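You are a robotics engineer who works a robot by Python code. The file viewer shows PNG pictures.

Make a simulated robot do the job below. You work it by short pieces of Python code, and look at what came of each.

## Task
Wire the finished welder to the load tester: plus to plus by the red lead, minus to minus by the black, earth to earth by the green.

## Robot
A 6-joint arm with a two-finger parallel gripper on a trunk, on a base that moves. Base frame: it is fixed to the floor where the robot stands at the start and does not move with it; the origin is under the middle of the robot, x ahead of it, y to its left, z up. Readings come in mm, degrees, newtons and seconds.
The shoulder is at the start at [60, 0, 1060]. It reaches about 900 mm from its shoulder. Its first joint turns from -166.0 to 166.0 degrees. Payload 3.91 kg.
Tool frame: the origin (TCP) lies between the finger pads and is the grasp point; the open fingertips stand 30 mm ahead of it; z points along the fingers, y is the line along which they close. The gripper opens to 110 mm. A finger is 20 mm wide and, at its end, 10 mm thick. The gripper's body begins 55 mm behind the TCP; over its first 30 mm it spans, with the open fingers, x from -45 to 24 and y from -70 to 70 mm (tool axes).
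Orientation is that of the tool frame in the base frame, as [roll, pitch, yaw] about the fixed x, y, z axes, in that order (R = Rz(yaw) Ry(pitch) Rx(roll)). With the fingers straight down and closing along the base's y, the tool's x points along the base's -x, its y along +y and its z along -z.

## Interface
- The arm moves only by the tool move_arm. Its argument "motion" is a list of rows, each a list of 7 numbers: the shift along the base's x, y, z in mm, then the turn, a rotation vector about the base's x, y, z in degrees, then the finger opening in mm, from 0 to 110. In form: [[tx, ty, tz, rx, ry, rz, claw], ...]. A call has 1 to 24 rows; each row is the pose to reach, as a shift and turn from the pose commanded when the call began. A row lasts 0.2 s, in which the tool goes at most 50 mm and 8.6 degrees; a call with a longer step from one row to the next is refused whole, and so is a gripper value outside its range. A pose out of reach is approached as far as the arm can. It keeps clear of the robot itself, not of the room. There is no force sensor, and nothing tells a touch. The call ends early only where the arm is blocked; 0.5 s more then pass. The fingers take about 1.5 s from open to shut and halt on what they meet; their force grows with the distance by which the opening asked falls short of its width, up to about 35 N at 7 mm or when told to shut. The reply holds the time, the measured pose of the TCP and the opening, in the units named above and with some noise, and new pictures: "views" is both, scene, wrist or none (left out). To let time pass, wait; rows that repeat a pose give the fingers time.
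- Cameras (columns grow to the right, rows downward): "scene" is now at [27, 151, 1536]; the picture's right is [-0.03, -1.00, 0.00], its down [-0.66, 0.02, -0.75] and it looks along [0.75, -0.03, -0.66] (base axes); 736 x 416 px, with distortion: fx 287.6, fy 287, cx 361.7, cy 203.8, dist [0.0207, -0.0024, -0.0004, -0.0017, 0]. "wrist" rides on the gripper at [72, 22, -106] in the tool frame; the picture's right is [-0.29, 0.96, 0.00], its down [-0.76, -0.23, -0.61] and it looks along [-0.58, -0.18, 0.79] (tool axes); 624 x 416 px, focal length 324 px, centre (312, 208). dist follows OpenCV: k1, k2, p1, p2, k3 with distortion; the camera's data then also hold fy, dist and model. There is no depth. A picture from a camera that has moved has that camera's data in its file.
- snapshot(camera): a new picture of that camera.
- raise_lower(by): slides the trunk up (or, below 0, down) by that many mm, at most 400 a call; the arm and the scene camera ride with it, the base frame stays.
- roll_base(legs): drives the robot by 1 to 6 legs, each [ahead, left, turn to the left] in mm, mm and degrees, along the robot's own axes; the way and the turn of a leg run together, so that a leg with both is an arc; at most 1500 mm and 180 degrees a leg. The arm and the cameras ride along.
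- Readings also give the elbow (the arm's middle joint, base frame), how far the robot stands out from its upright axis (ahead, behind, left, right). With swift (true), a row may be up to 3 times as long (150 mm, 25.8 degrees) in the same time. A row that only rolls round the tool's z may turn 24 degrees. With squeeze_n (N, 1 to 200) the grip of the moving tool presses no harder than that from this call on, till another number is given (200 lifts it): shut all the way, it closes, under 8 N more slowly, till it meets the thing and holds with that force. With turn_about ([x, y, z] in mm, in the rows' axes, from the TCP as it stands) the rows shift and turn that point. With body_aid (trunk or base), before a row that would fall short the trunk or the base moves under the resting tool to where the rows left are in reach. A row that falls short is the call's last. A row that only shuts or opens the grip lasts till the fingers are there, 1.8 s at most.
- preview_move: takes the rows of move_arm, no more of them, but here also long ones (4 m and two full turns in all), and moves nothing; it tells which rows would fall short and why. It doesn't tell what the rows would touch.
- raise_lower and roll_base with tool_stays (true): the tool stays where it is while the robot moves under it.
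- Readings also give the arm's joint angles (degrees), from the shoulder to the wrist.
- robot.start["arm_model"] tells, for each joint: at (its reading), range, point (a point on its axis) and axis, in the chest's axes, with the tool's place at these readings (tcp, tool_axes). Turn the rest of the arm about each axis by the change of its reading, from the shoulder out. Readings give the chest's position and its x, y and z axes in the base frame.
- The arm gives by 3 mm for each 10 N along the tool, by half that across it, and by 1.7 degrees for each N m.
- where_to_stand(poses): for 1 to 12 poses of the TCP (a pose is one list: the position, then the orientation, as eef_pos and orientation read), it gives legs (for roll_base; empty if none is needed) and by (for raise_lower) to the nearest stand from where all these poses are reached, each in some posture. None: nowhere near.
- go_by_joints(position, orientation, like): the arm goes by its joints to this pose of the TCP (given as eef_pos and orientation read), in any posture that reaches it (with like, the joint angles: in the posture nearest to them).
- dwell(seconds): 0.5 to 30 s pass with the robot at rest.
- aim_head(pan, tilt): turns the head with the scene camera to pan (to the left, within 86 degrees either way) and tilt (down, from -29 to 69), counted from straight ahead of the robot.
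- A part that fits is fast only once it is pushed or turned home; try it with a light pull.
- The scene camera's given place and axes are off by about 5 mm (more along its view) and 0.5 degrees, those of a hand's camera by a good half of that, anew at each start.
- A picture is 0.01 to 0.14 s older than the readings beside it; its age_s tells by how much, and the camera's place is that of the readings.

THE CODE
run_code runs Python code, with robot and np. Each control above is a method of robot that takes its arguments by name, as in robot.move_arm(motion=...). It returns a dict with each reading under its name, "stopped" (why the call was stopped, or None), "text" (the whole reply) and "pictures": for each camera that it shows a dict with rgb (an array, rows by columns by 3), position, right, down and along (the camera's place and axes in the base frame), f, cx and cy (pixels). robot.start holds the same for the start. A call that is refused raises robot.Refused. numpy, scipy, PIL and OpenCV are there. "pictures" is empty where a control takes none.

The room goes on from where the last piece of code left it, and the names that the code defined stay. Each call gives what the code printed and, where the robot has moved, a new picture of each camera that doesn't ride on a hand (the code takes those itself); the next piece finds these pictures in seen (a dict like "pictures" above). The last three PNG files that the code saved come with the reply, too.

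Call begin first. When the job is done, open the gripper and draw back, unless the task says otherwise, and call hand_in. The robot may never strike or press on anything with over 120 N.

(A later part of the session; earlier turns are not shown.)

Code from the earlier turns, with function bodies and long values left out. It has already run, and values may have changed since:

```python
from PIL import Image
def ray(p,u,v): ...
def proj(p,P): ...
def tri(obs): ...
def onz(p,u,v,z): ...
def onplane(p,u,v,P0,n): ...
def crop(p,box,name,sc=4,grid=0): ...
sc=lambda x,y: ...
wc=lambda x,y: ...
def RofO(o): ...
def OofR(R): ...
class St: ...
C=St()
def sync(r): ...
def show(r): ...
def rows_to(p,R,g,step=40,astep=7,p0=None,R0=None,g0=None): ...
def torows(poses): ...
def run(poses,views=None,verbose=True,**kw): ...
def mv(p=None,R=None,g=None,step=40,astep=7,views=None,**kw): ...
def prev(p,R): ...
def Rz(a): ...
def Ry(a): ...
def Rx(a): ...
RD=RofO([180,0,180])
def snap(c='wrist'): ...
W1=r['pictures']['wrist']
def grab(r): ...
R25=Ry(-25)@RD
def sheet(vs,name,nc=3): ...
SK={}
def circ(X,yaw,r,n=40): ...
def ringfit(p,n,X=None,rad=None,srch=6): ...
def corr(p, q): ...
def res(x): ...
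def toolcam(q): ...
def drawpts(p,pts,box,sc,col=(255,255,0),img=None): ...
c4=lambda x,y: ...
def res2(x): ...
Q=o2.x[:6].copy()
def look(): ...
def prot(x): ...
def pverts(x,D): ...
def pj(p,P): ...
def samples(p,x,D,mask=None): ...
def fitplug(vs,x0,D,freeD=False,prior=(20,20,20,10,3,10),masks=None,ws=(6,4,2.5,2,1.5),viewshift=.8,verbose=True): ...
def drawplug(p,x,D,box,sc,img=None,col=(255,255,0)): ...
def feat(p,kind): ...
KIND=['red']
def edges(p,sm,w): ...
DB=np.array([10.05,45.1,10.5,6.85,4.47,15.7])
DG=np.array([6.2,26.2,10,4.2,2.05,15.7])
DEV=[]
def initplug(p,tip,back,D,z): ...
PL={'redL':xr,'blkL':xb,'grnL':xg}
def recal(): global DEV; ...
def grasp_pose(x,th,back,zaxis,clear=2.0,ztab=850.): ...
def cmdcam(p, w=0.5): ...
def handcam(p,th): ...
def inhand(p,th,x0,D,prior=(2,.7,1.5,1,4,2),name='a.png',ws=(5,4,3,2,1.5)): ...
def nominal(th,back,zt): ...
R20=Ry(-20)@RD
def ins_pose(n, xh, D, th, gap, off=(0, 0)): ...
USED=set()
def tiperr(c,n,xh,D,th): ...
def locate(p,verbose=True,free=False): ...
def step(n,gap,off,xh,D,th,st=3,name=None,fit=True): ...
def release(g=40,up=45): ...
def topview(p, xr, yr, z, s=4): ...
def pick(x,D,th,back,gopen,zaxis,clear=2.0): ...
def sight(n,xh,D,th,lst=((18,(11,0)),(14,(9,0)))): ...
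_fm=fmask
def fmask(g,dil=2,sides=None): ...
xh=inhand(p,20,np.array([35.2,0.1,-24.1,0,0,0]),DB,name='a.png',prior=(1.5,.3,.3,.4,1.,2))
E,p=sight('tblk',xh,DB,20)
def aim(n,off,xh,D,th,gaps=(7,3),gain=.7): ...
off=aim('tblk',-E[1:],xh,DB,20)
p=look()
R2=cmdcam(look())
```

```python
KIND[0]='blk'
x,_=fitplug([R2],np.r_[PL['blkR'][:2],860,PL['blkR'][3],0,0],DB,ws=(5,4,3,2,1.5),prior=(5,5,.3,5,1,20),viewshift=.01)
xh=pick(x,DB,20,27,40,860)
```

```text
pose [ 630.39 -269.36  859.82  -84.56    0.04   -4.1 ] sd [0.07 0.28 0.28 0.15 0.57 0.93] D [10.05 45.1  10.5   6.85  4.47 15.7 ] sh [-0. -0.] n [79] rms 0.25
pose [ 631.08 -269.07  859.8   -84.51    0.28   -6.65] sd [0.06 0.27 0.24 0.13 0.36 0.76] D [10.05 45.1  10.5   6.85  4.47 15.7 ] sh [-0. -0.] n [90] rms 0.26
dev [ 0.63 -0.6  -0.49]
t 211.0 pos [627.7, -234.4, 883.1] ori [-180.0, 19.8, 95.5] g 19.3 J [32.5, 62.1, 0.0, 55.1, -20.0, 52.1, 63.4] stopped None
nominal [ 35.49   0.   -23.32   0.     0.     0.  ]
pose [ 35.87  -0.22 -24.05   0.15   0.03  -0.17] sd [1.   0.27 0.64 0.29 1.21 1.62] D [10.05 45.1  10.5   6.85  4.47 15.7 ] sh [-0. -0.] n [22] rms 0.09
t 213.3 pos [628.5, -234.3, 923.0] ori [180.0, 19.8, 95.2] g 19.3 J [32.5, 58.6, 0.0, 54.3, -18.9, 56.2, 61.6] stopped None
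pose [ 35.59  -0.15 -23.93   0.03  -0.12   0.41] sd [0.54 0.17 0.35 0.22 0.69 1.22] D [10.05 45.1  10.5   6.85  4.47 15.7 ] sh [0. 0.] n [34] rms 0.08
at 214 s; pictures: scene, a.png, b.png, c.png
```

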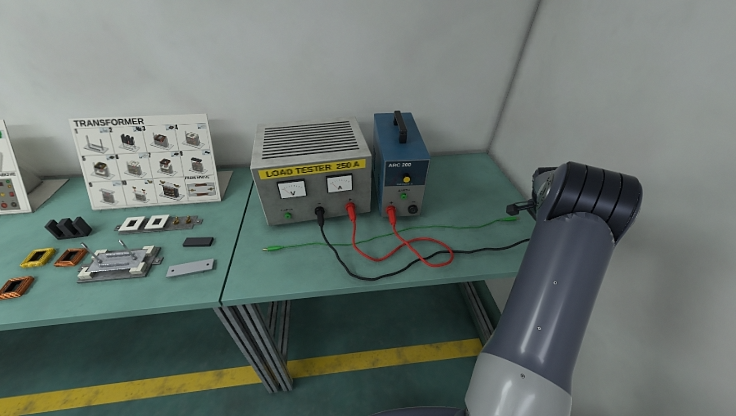

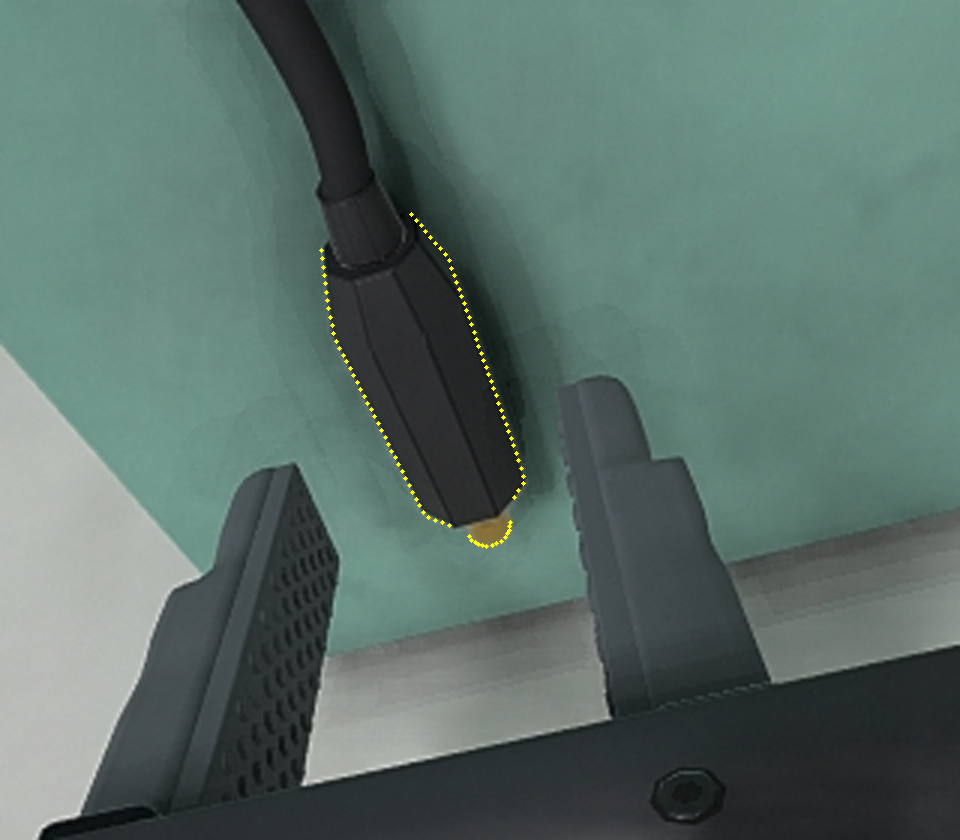

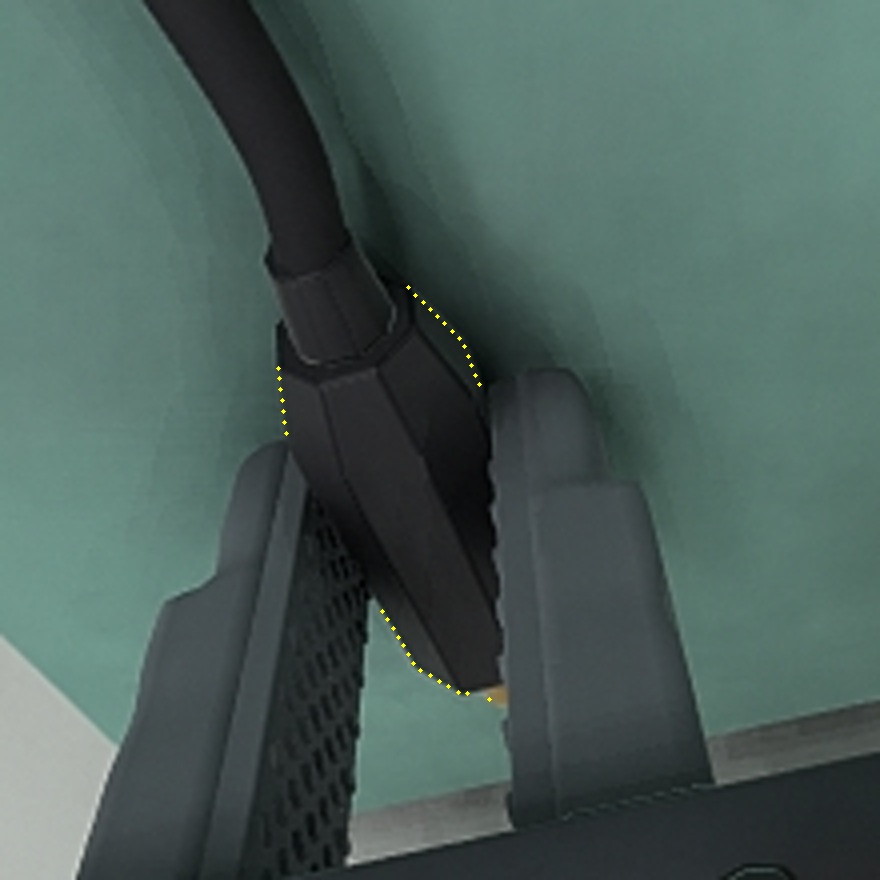

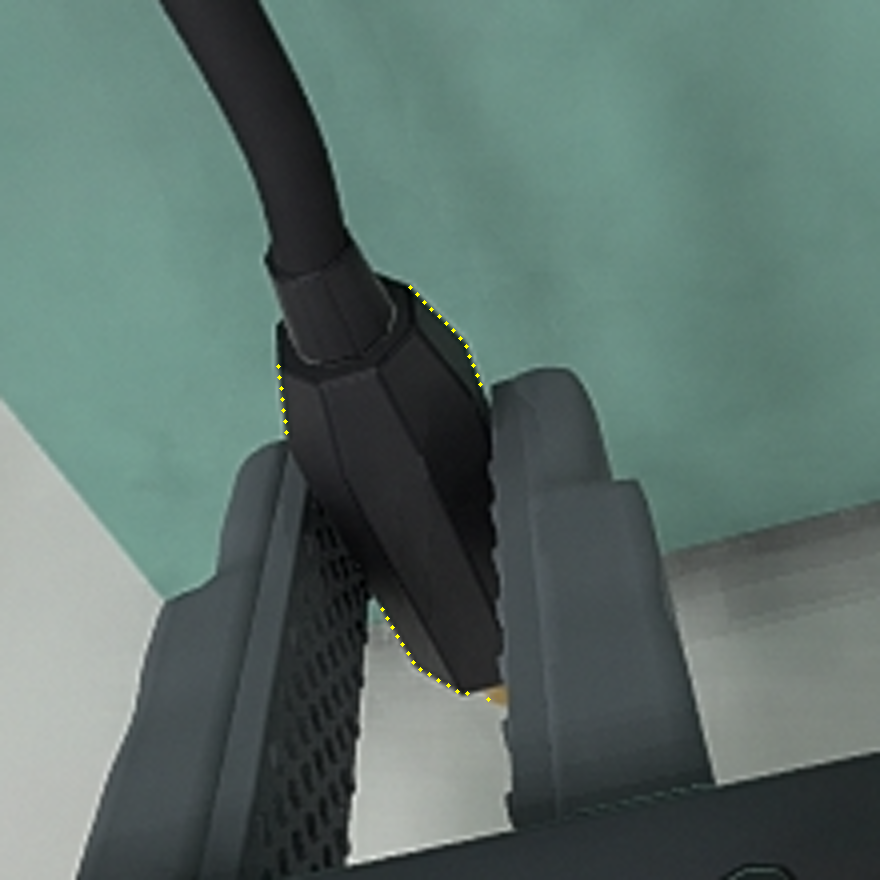

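```python
mv([655,-185,965],Rz(-70)@R20,step=15,astep=4)
mv([690,-60,985],Rz(-30)@R20,step=15,astep=4)
mv([672,50,975],Rz(-5)@R20,step=15,astep=4)
mv([665,112,962],Rz(1.4)@R20,step=15,astep=4)
p=look(); crop(p,(0,0,624,416),'c.png',2,50)
xh=inhand(p,20,np.array([35.4,0,-23.6,0,0,0]),DB,name='a.png',prior=(1.5,.3,.3,.4,.6,2))
E,p=sight('wblk',xh,DB,20); print(E)
```

```text
t 215.2 pos [656.1, -184.8, 964.8] ori [179.7, 19.9, 109.9] g 19.3 J [28.2, 53.2, 0.0, 57.0, -15.8, 55.6, 49.5] stopped None
t 218.2 pos [691.0, -60.2, 983.5] ori [-179.9, 19.7, 149.7] g 19.3 J [19.3, 46.1, 0.0, 66.3, -5.3, 48.3, 14.2] stopped None
t 220.2 pos [671.9, 49.1, 975.3] ori [-179.7, 19.8, 175.2] g 19.3 J [11.4, 40.3, 0.0, 78.5, 2.8, 41.5, -8.0] stopped None
t 221.6 pos [664.9, 111.6, 960.8] ori [179.9, 19.7, -178.7] g 19.3 J [5.2, 39.7, 0.0, 82.4, 3.5, 38.4, -8.5] stopped None
pose [ 35.24  -0.11 -23.57  -0.2   -0.04   0.7 ] sd [0.37 0.13 0.23 0.17 0.45 1.18] D [10.05 45.1  10.5   6.85  4.47 15.7 ] sh [-0.  0.] n [33] rms 0.09
  ring wblk [-0.69  0.35] 5.26 8.3
err [ 0.26 -0.08  0.05] [-0.03 -0.08] [ 0.59 -0.85  0.5  -0.13  0.18 -0.08]
  ring wblk [-0.31 -1.03] 5.2 7.7
err [ 0.43  0.04 -0.05] [-0.02 -0.1 ] [ 0.34  0.1  -0.92 -0.18  0.2  -0.05]
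[ 0.35 -0.02  0.  ]
at 225 s; pictures: scene, c.png, a.png, b.png
```

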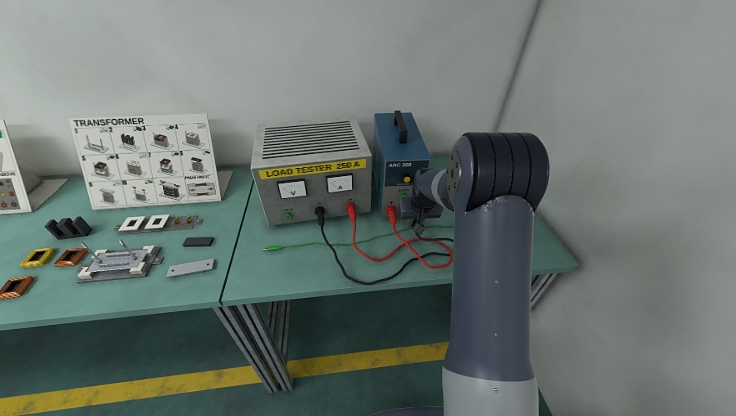

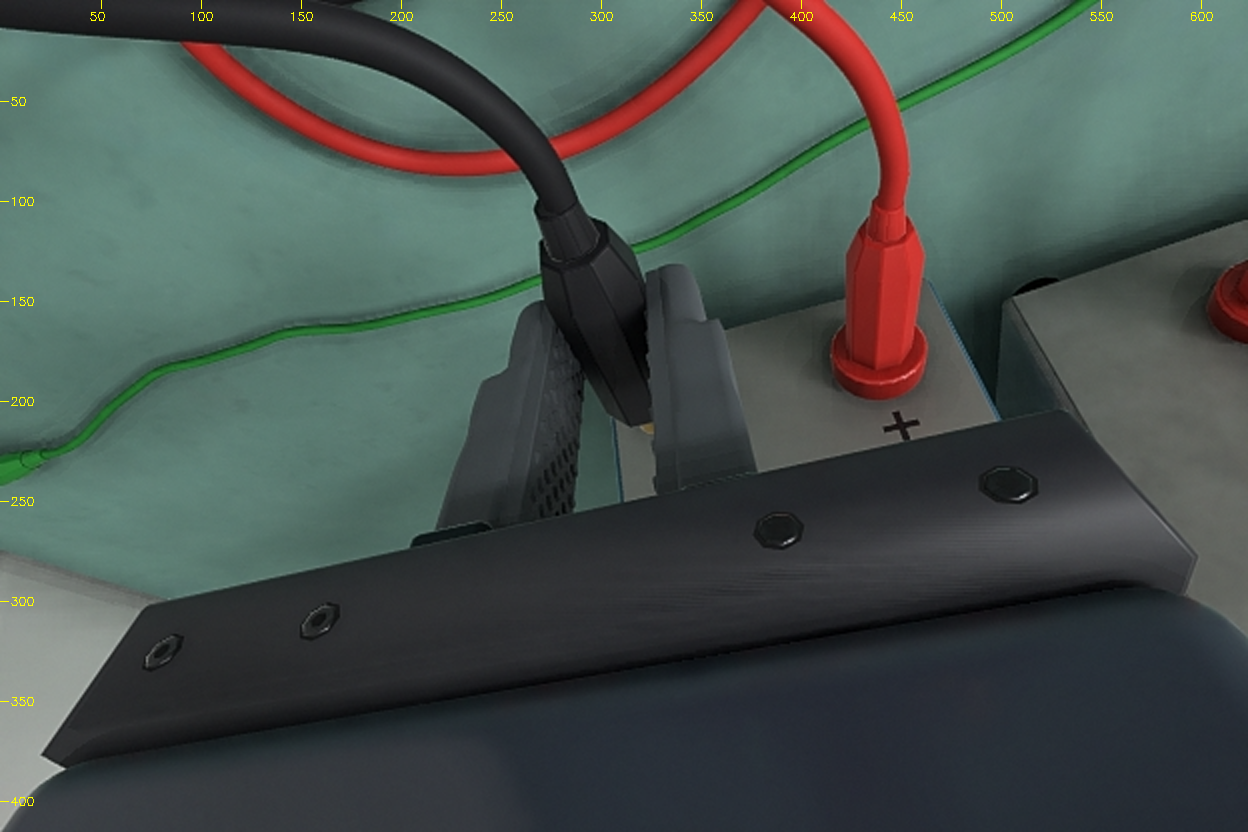

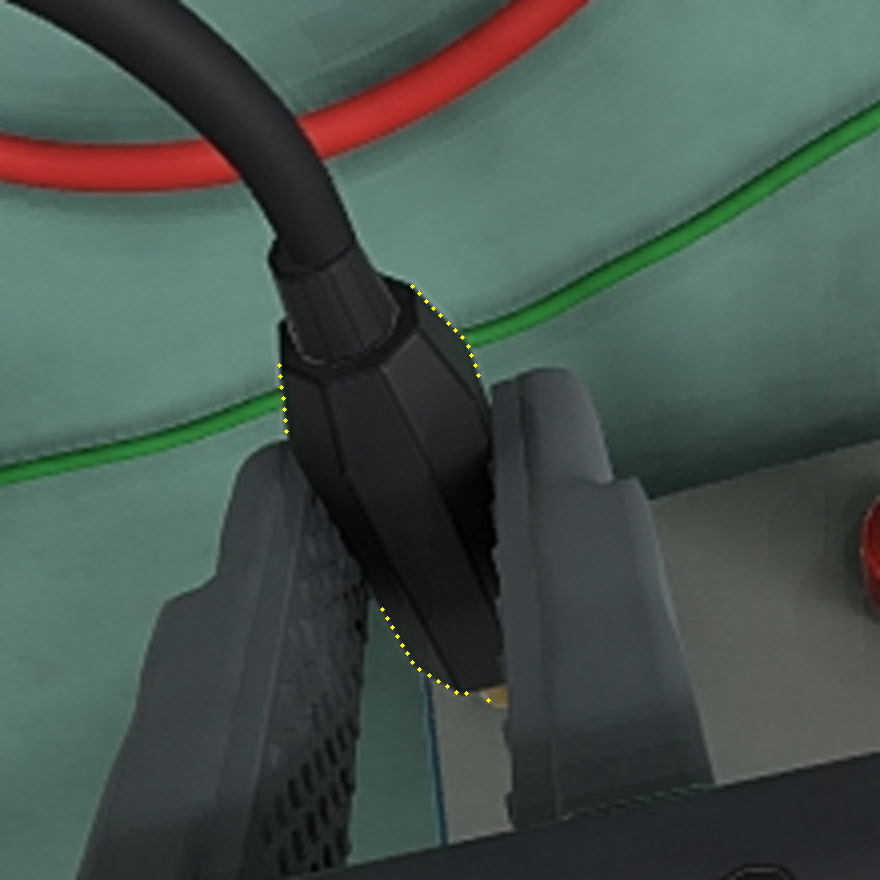

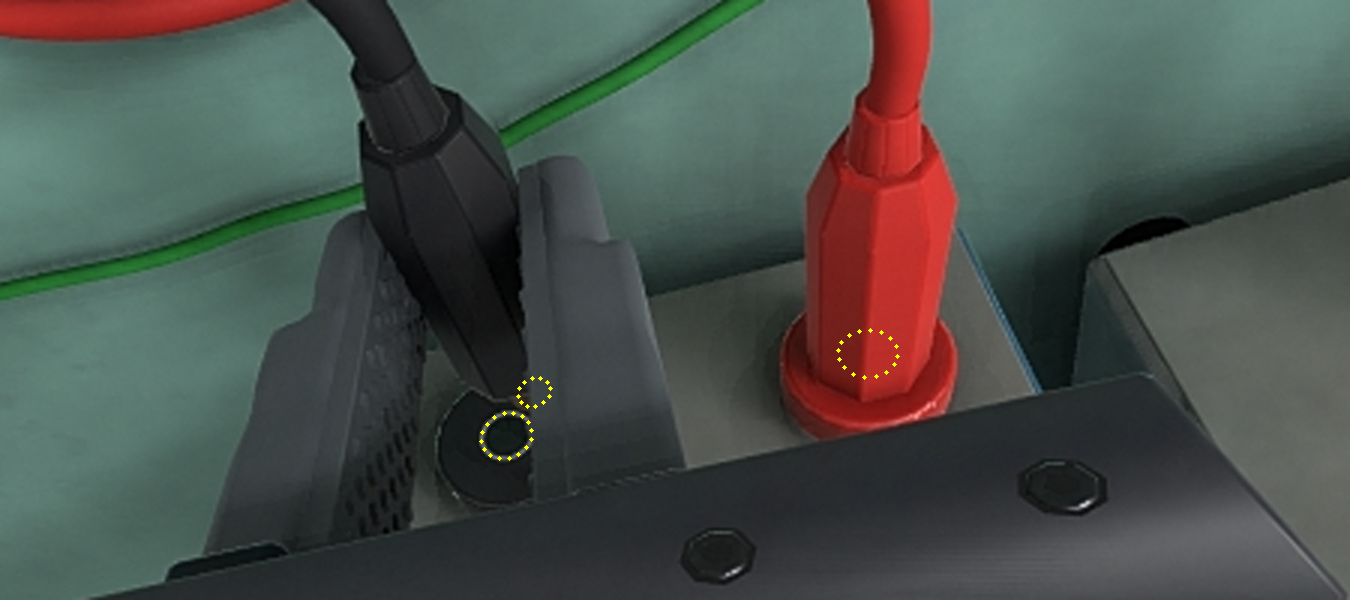

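```python
_loc=locate
c=_loc(p,False); k=KIND[0]; KIND[0]='red'
REF=[fitplug([c],np.r_[SK['wred'],1.4,0,0],DB,prior=(.5,.5,.5,1,1,10),masks=[_fm(p['g'],2,(-1,1))],viewshift=.01,ws=(3,2,1.5))[0]]; KIND[0]=k
def locate(p,verbose=True,free=False):
    c=_loc(p,verbose,free)
    if REF:
        k=KIND[0]; KIND[0]='red'
        x,_=fitplug([c],REF[0],DB,prior=(.8,.8,.8,.1,.1,.1),masks=[_fm(p['g'],2,(-1,1))],viewshift=.01,ws=(3,2,1.5),verbose=False); KIND[0]=k
        d=REF[0][:3]-x[:3]; c['P']=c['P']+d; c['position']=c['position']+d
    return c
USED.add('wblk')
off=aim('wblk',-E[1:],xh,DB,20)
p=step('wblk',1.5,off,xh,DB,20,name='a.png',fit=False)
p=step('wblk',-2,off,xh,DB,20,2,fit=False)
p=step('wblk',-5,off,xh,DB,20,2,name='b.png',fit=False)
```

```text
pose [757.35 190.03 900.56   1.74  -0.12  -0.78] sd [0.35 0.2  0.37 0.31 0.59 1.49] D [10.05 45.1  10.5   6.85  4.47 15.7 ] sh [-0.  0.] n [46] rms 0.14
aim 7 [-7.28  0.18  0.78] [-0.02 -0.1 ] [ 0.02 -0.  ]
aim 3 [-3.31  0.31 -0.2 ] [-0.05 -0.12] [-0.1  -0.55]
gap 1.5 tip [-1.31  0.53  0.07] ang [-0.03 -0.02] dev [ 0.06  0.31  0.86 -0.07  0.05 -0.08] g 19.3 slip [0. 0. 0.]
gap -2 tip [ 1.65 -0.61 -0.7 ] ang [-0.07 -0.17] dev [-0.54  0.24  0.47 -0.06  0.2  -0.07] g 19.3 slip [0. 0. 0.]
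gap -5 tip [ 4.49 -0.05 -1.14] ang [ 0.18 -0.32] dev [-0.6   0.27  0.07 -0.    0.3   0.23] g 19.3 slip [0. 0. 0.]
at 231 s; pictures: scene, a.png, b.png
```

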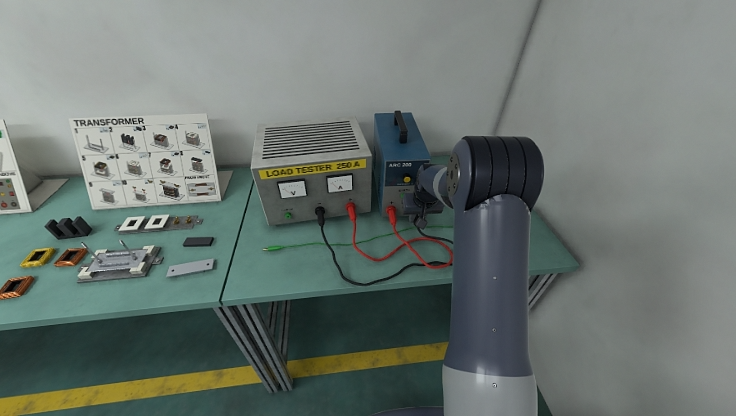

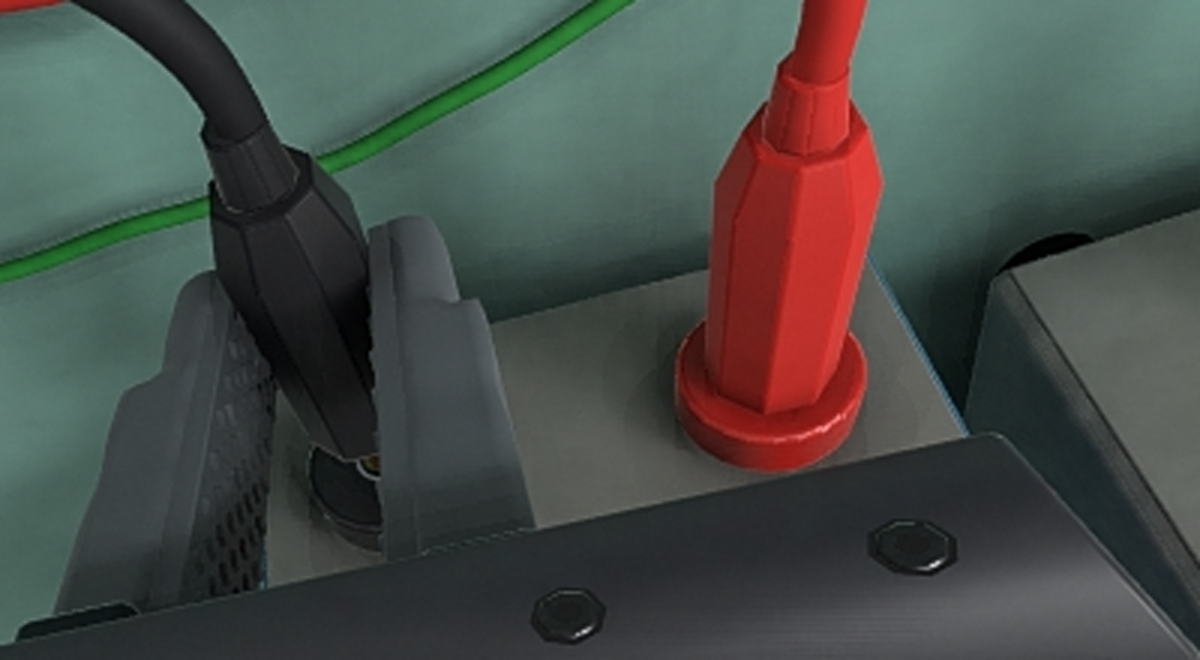

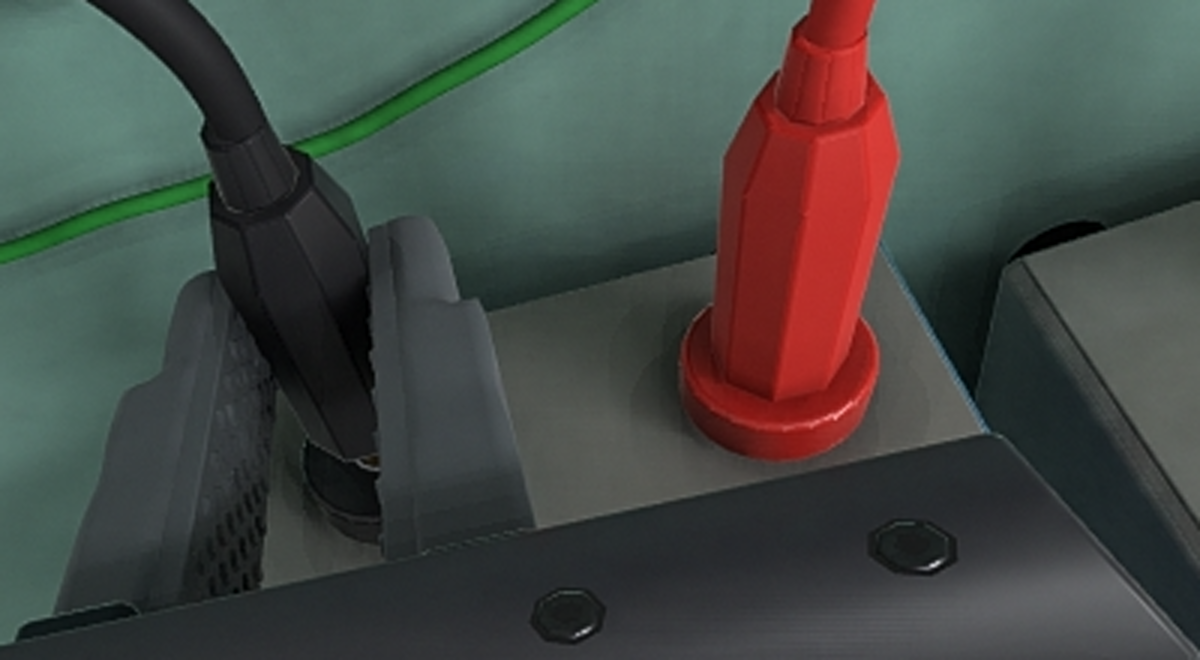

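```python
for g_ in(-10,-15,-18.5,-20.5,-22.5,-23.5,-16,-14.5,-21.5,-16.3):
    p=step('wblk',g_,off,xh,DB,20,2,name='a.png',fit=False)
    if DEV[-1][0]<-8.5: print('lag too large'); break
```

```text
gap -10 tip [ 6.87 -0.13 -1.15] ang [ 0.15 -0.65] dev [-2.84 -0.92  0.47  0.06  0.57  0.16] g 19.3 slip [0. 0. 0.]
gap -15 tip [11.54  0.01 -1.25] ang [ 0.19 -0.67] dev [-2.89  0.1  -0.09 -0.06  0.59  0.24] g 19.3 slip [0. 0. 0.]
gap -18.5 tip [12.79  0.05 -1.37] ang [ 0.26 -0.94] dev [-5.02 -1.38 -0.54  0.1   0.95  0.29] g 19.3 slip [0. 0. 0.]
gap -20.5 tip [15.59  0.07 -1.45] ang [ 0.19 -0.8 ] dev [-4.03 -0.89 -0.87  0.11  0.86  0.21] g 19.3 slip [0. 0. 0.]
gap -22.5 tip [17.12 -0.01 -1.35] ang [ 0.17 -0.86] dev [-4.66 -0.45  0.13  0.02  0.89  0.16] g 19.3 slip [0. 0. 0.]
gap -23.5 tip [16.98 -0.06 -1.18] ang [ 0.13 -1.06] dev [-5.67 -0.47  0.24  0.04  0.99  0.16] g 19.3 slip [0. 0. 0.]
gap -16 tip [17.08 -0.05 -1.2 ] ang [ 0.07 -0.23] dev [ 1.14  0.05 -0.37  0.03  0.22  0.15] g 19.3 slip [0. 0. 0.]
gap -14.5 tip [17.16  0.02 -1.08] ang [0.17 0.07] dev [ 3.12  0.15 -0.56 -0.03  0.01  0.14] g 19.3 slip [0. 0. 0.]
gap -21.5 tip [17.04 -0.07 -1.33] ang [ 0.08 -0.73] dev [-3.85  0.03 -0.28  0.08  0.73  0.12] g 19.3 slip [0. 0. 0.]
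gap -16.3 tip [17.16 -0.02 -1.14] ang [ 0.17 -0.09] dev [ 1.01 -0.24 -0.65  0.07  0.03  0.14] g 19.3 slip [0. 0. 0.]
at 244 s; pictures: scene, a.png
```

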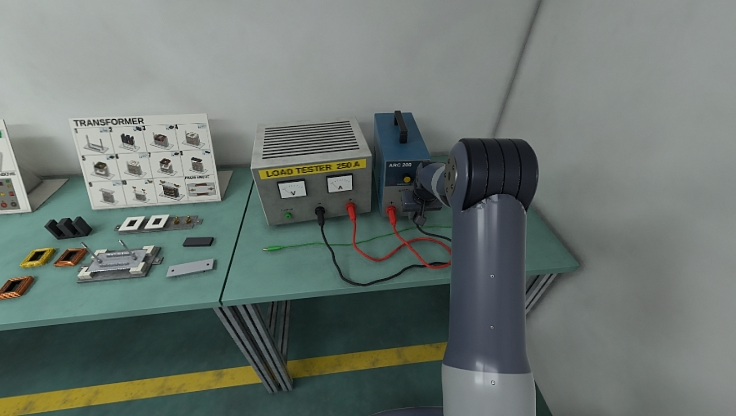

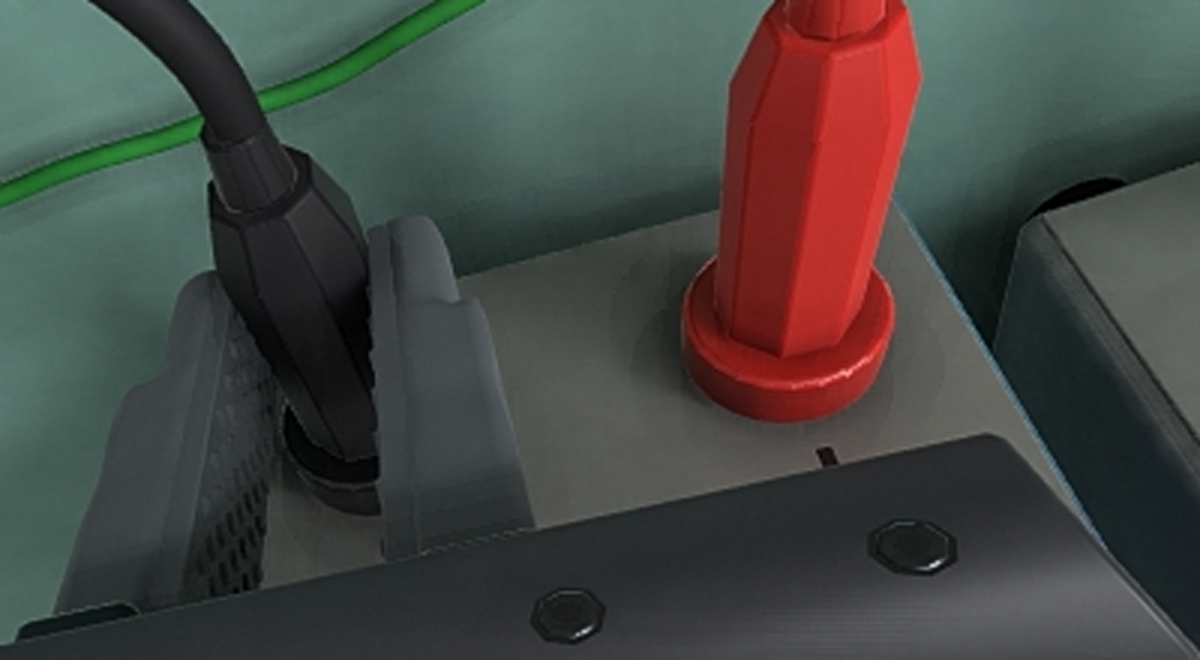

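```python
REF=[]
release()
mv([680,140,1020],Ry(-40)@RD,g=100)
K1=locate(look()); crop(K1,(0,0,624,416),'a.png',2,50)
mv([665,70,1040],Rz(35)@Ry(-40)@RD)
K2=locate(look()); crop(K2,(0,0,624,416),'b.png',2,50)
mv([680,-60,1030],Rz(-30)@R25,g=60)
mv([745,-185,940],Rz(-83)@Ry(-20)@RD,g=60); R2=cmdcam(look()); crop(R2,(0,0,624,416),'c.png',2,50)
```

```text
t 246.1 pos [717.5, 117.2, 968.8] ori [-180.0, 19.9, -178.2] g 40.4 J [4.4, 45.7, 0.0, 70.3, 2.8, 44.3, -7.4] stopped None
t 247.2 pos [679.1, 139.0, 1018.3] ori [-179.9, 40.1, 179.9] g 99.9 J [1.9, 31.2, 0.0, 92.2, 3.4, 16.5, -4.5] stopped None
  ring wgrn [-0.82  1.11] 2.79 8.4
t 249.8 pos [665.1, 69.2, 1039.8] ori [180.0, 40.0, -145.0] g 99.9 J [20.2, 34.4, 0.0, 82.8, 45.8, 47.3, -82.4] stopped None
  ring wgrn [-0.28  1.14] 2.85 7.8
  ring tgrn [-0.54  0.78] 3.1 5.4
t 252.7 pos [681.7, -59.9, 1029.7] ori [-179.9, 25.1, 149.8] g 60.1 J [19.3, 39.4, 0.0, 70.7, -6.8, 45.3, 15.1] stopped None
t 255.1 pos [745.7, -185.2, 940.2] ori [-179.9, 19.8, 96.8] g 60.1 J [23.7, 73.5, 0.0, 21.4, -17.6, 75.5, 62.7] stopped None
at 256 s; pictures: scene, a.png, b.png, c.png
```

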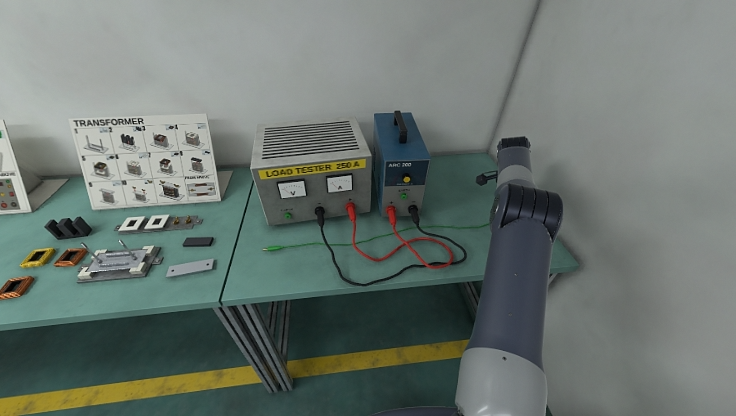

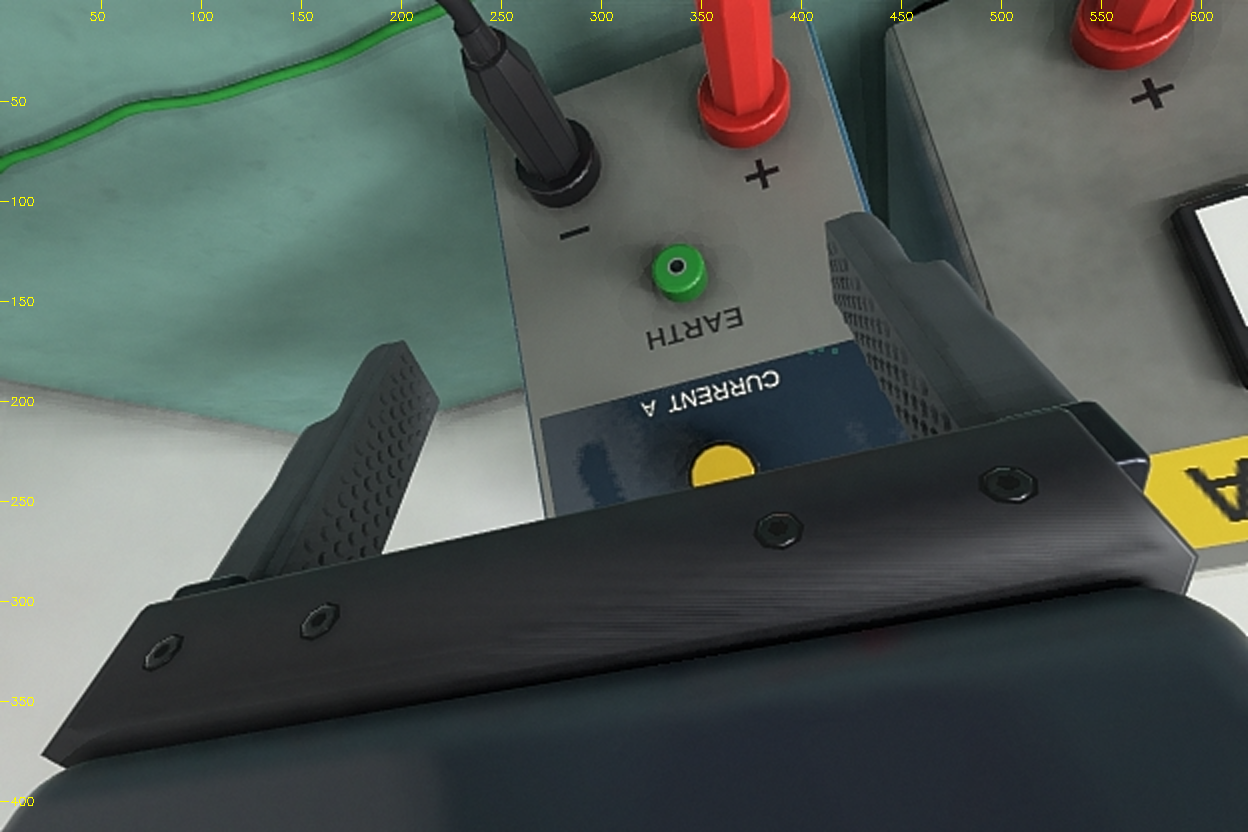

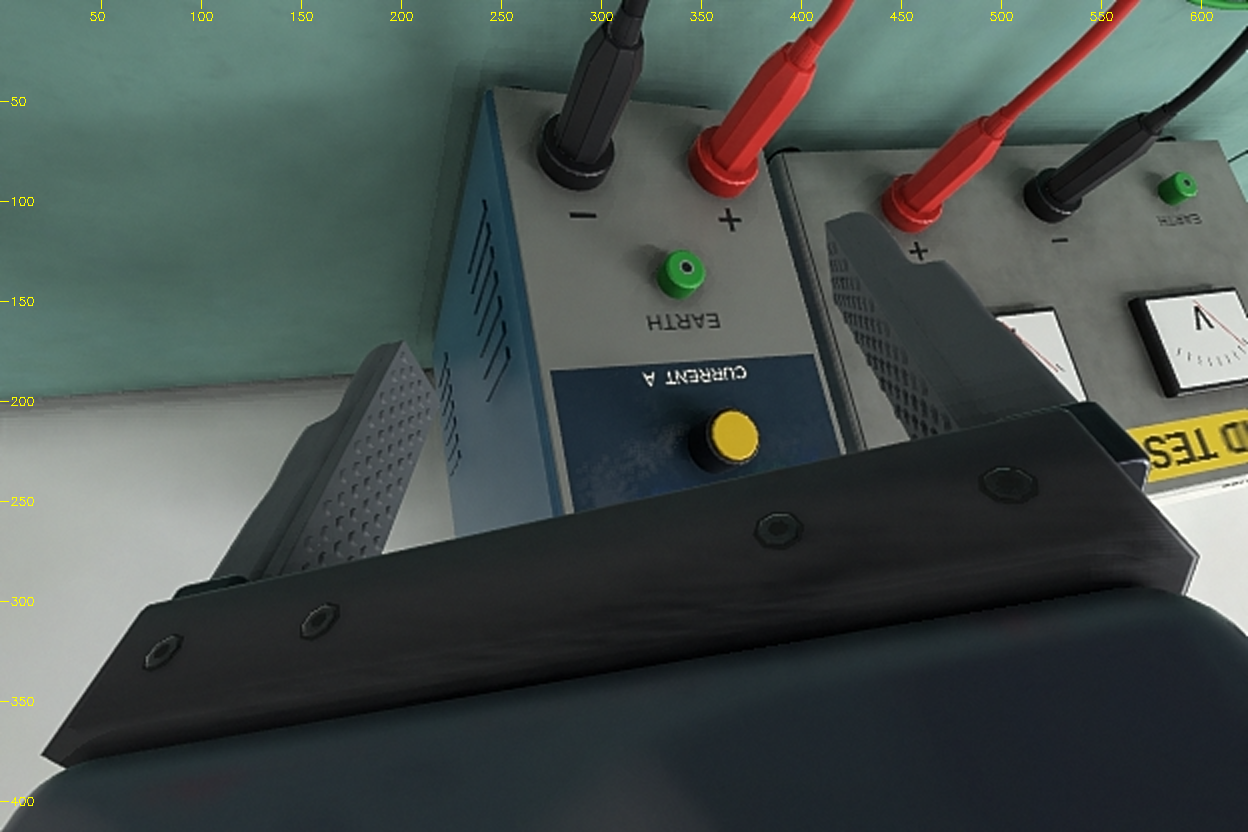

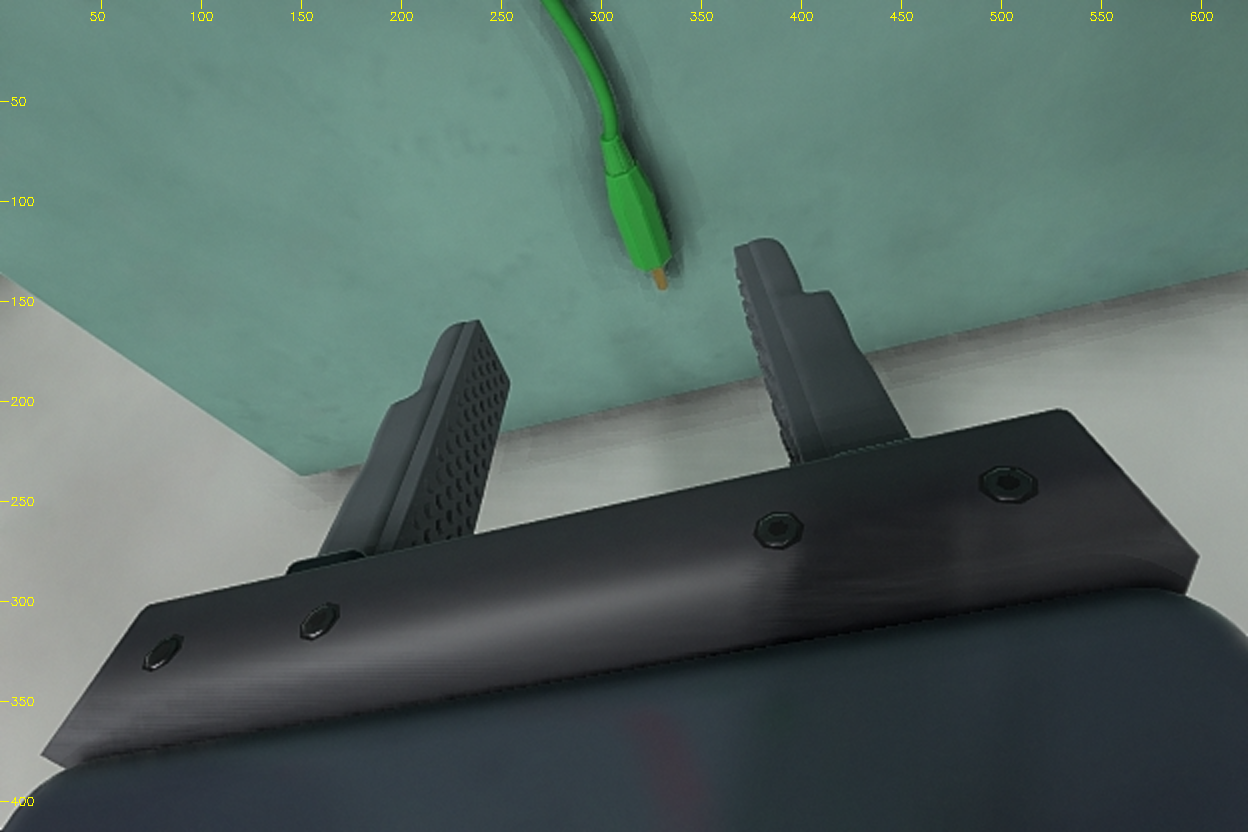

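```python
print('knob',tri([(K1,*wc(723,475)),(K2,*wc(734,435)),(corr(W1,Q),*wc(714,470))]))
KIND[0]='grn'
x,_=fitplug([R2],np.r_[PL['grnR'][:2],856.2,PL['grnR'][3],0,0],DG,ws=(5,4,3,2,1.5),prior=(5,5,.3,5,1,10),viewshift=.01)
def pick_a(x,D,th,back,gopen,zaxis,clear):
    gp,gR,zt=grasp_pose(x,th,back,zaxis,clear)
    mv(gp+[0,0,55],gR,g=gopen,verbose=False); ds=[]
    for h in(25,12):
        mv(gp+[0,0,h],gR,step=10,verbose=False); p=cmdcam(look())
        x,_=fitplug([p],np.r_[x[:2],zaxis,x[3],0,0],D,prior=(5,5,.3,3,.3,5),viewshift=.01,ws=(4,3,2,1.5),masks=[_fm(gopen,2,(-1,1))])
        gp,gR,zt=grasp_pose(x,th,back,zaxis,clear); ds.append(p['P']-C.p); print('dev',ds[-1])
    mv(gp-np.mean(ds,0),gR,step=5,verbose=False); p=look(); print(DEV[-1], C.p-gp)
    nom=nominal(th,back,zt); print('nominal',nom)
    h=handcam(p,th); m=_fm(gopen,2,(-1,1))
    xo,_=fitplug([h],nom,D,prior=(3,3,1,3,.3,5),masks=[m],viewshift=.01,ws=(4,3,2,1.5))
    Image.fromarray(drawplug(h,xo,D,(200,40,420,260),4)).save('a.png')
    return xo,p
xo,po=pick_a(x,DG,30,15,44,856.2,1.3)
```

```text
knob (array([ 751.73,  154.09, 1031.1 ]), [0.5, 0.9, 1.1])
pose [ 757.72 -230.61  856.25  -82.09   -0.03    7.23] sd [0.08 0.41 0.29 0.23 0.9  2.84] D [ 6.2  26.2  10.    4.2   2.05 15.7 ] sh [0. 0.] n [50] rms 0.15
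pose [ 758.92 -228.17  856.38  -82.19    0.02    1.14] sd [0.07 0.42 0.27 0.18 0.29 1.87] D [ 6.2  26.2  10.    4.2   2.05 15.7 ] sh [0. 0.] n [52] rms 0.19
dev [-0.19 -0.58 -0.22]
pose [ 758.5  -227.87  856.33  -82.39   -0.04    0.22] sd [0.06 0.45 0.26 0.18 0.27 2.01] D [ 6.2  26.2  10.    4.2   2.05 15.7 ] sh [0. 0.] n [52] rms 0.17
dev [-0.67 -0.21  0.23]
[-0.14 -1.22  0.55  0.04  0.1   0.18] [ 0.43  0.39 -0.  ]
nominal [ 29.87   0.   -25.76   0.     0.     0.  ]
pose [ 28.67   0.1  -25.05  -0.28  -0.11  -0.5 ] sd [0.67 0.13 0.37 0.18 0.26 2.1 ] D [ 6.2  26.2  10.    4.2   2.05 15.7 ] sh [-0.  0.] n [52] rms 0.16
at 262 s; pictures: scene, a.png
```

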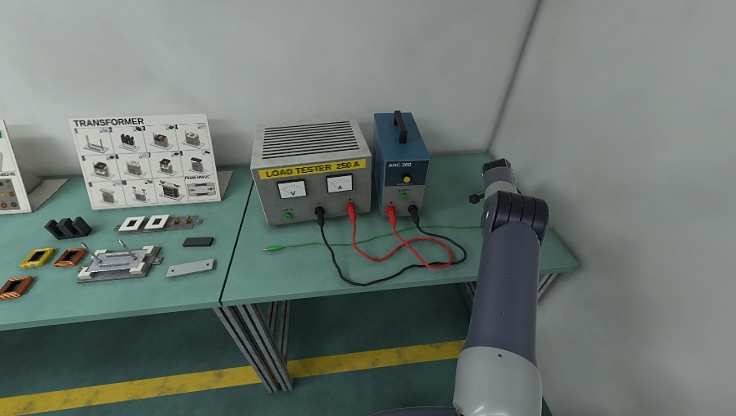

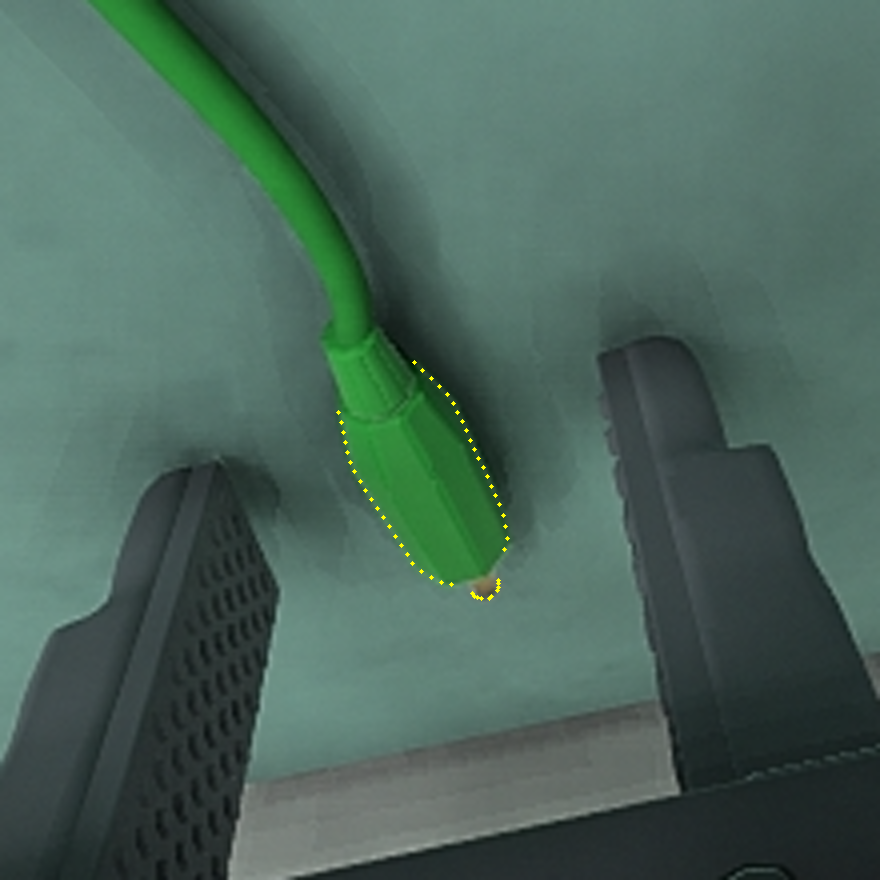

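```python
def pick_b(xo,D,th):
    mv(g=0); robot.dwell(seconds=.5); p0=look()
    x0=xo.copy(); x0[1]=0; x0[3]=0
    xh=inhand(p0,th,x0,D,name='a.png',prior=(.7,.4,.4,.5,1.5,3),ws=(3,2,1.5))
    mv(C.p+[0,0,40],step=10); p1=look()
    xh=inhand(p1,th,x0,D,name='b.png',prior=(.7,.4,.4,.5,1.5,3),ws=(3,2,1.5))
    return xh
xh=pick_b(xo,DG,30)
```

```text
t 262.5 pos [754.2, -200.1, 882.5] ori [-179.9, 30.0, 97.6] g 12.0 J [22.1, 77.6, 0.0, 25.6, -29.0, 64.2, 70.7] stopped None
pose [ 28.48   0.41 -25.3    0.22   0.11   0.04] sd [0.5  0.17 0.3  0.33 0.74 2.49] D [ 6.2  26.2  10.    4.2   2.05 15.7 ] sh [ 0. -0.] n [26] rms 0.16
t 264.7 pos [754.4, -198.7, 922.2] ori [-179.9, 30.0, 97.5] g 11.6 J [22.1, 74.3, 0.0, 25.4, -28.2, 67.3, 68.9] stopped None
pose [ 28.59   0.43 -25.33   0.23  -0.24   0.74] sd [0.5  0.17 0.3  0.34 0.73 2.47] D [ 6.2  26.2  10.    4.2   2.05 15.7 ] sh [ 0. -0.] n [24] rms 0.2
at 265 s; pictures: scene, a.png, b.png
```

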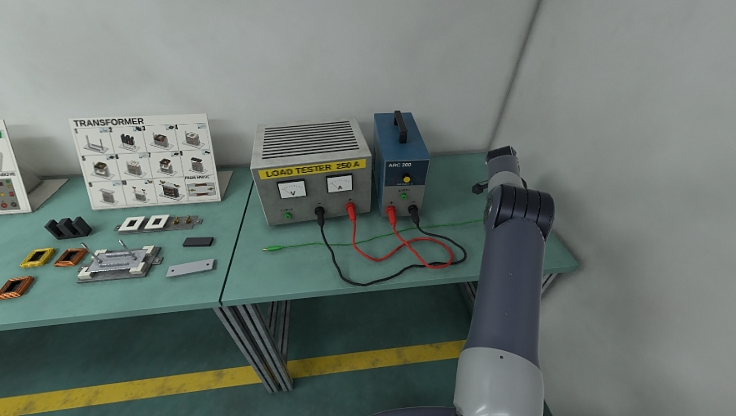

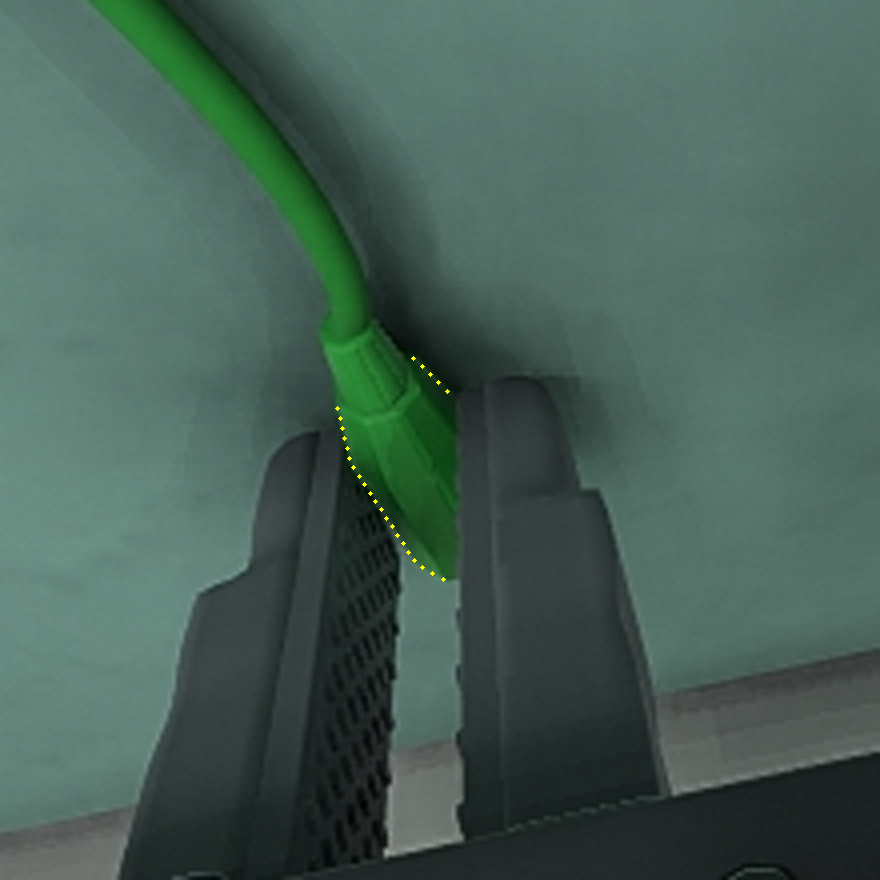

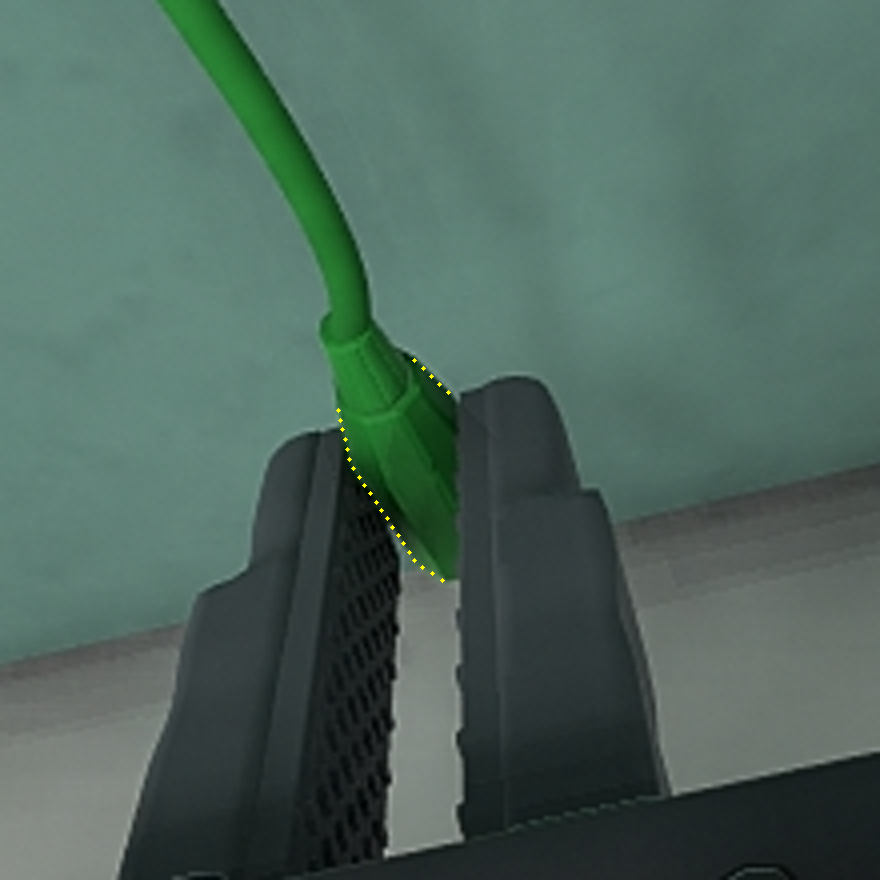

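```python
R30=Ry(-30)@RD
mv([730,-165,975],Rz(-70)@R30,step=15,astep=4)
mv([690,-40,1020],Rz(-30)@R30,step=15,astep=4)
mv([660,80,1020],Rz(-5)@R30,step=15,astep=4)
mv([665,150,1000],Rz(1.4)@R30,step=15,astep=4)
p=look(); crop(p,(0,0,624,416),'c.png',2,50)
xh0=np.array([28.6,0.15,-25.35,0,0,0])
xt=inhand(p,30,xh0,DG,name='a.png',prior=(.7,.4,.4,.5,1.5,3),ws=(3,2,1.5))
xh=xh0.copy()
k=KIND[0]
E,p=sight('wgrn',xh,DG,30,((16,(10,0)),(10,(9,0)),(6,(8,0)))); print(E)
```

```text
t 266.6 pos [731.4, -166.6, 974.4] ori [-179.9, 29.9, 110.0] g 11.6 J [21.3, 59.9, 0.0, 44.9, -26.6, 57.6, 60.0] stopped None
t 269.2 pos [690.1, -40.1, 1018.5] ori [-179.7, 29.8, 149.9] g 11.6 J [16.5, 39.2, 0.0, 74.6, -11.7, 37.7, 21.5] stopped None
t 271.5 pos [659.1, 79.3, 1020.6] ori [-179.9, 29.8, 175.2] g 11.6 J [8.4, 31.2, 0.0, 87.6, 2.8, 31.4, -5.2] stopped None
t 273.1 pos [665.3, 150.7, 1000.3] ori [-180.0, 29.7, -179.0] g 11.6 J [0.7, 33.1, 0.0, 88.6, 1.5, 28.5, -2.7] stopped None
pose [ 28.72   0.46 -25.44  -0.04   0.31   0.19] sd [0.5  0.17 0.3  0.34 0.75 2.53] D [ 6.2  26.2  10.    4.2   2.05 15.7 ] sh [ 0. -0.] n [22] rms 0.17
err [ 0.07  0.13 -0.03] [0.13 0.01] [ 0.13  0.09 -0.07 -0.13 -0.03  0.2 ]
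err [-0.43 -0.05 -0.22] [ 0.08 -0.  ] [-0.86 -0.23 -0.43 -0.01  0.01  0.17]
err [-0.69  0.19  0.41] [ 0.12 -0.02] [-1.36  0.19  0.86 -0.05  0.08  0.21]
[-0.35  0.09  0.06]
at 277 s; pictures: scene, c.png, a.png, b.png
```

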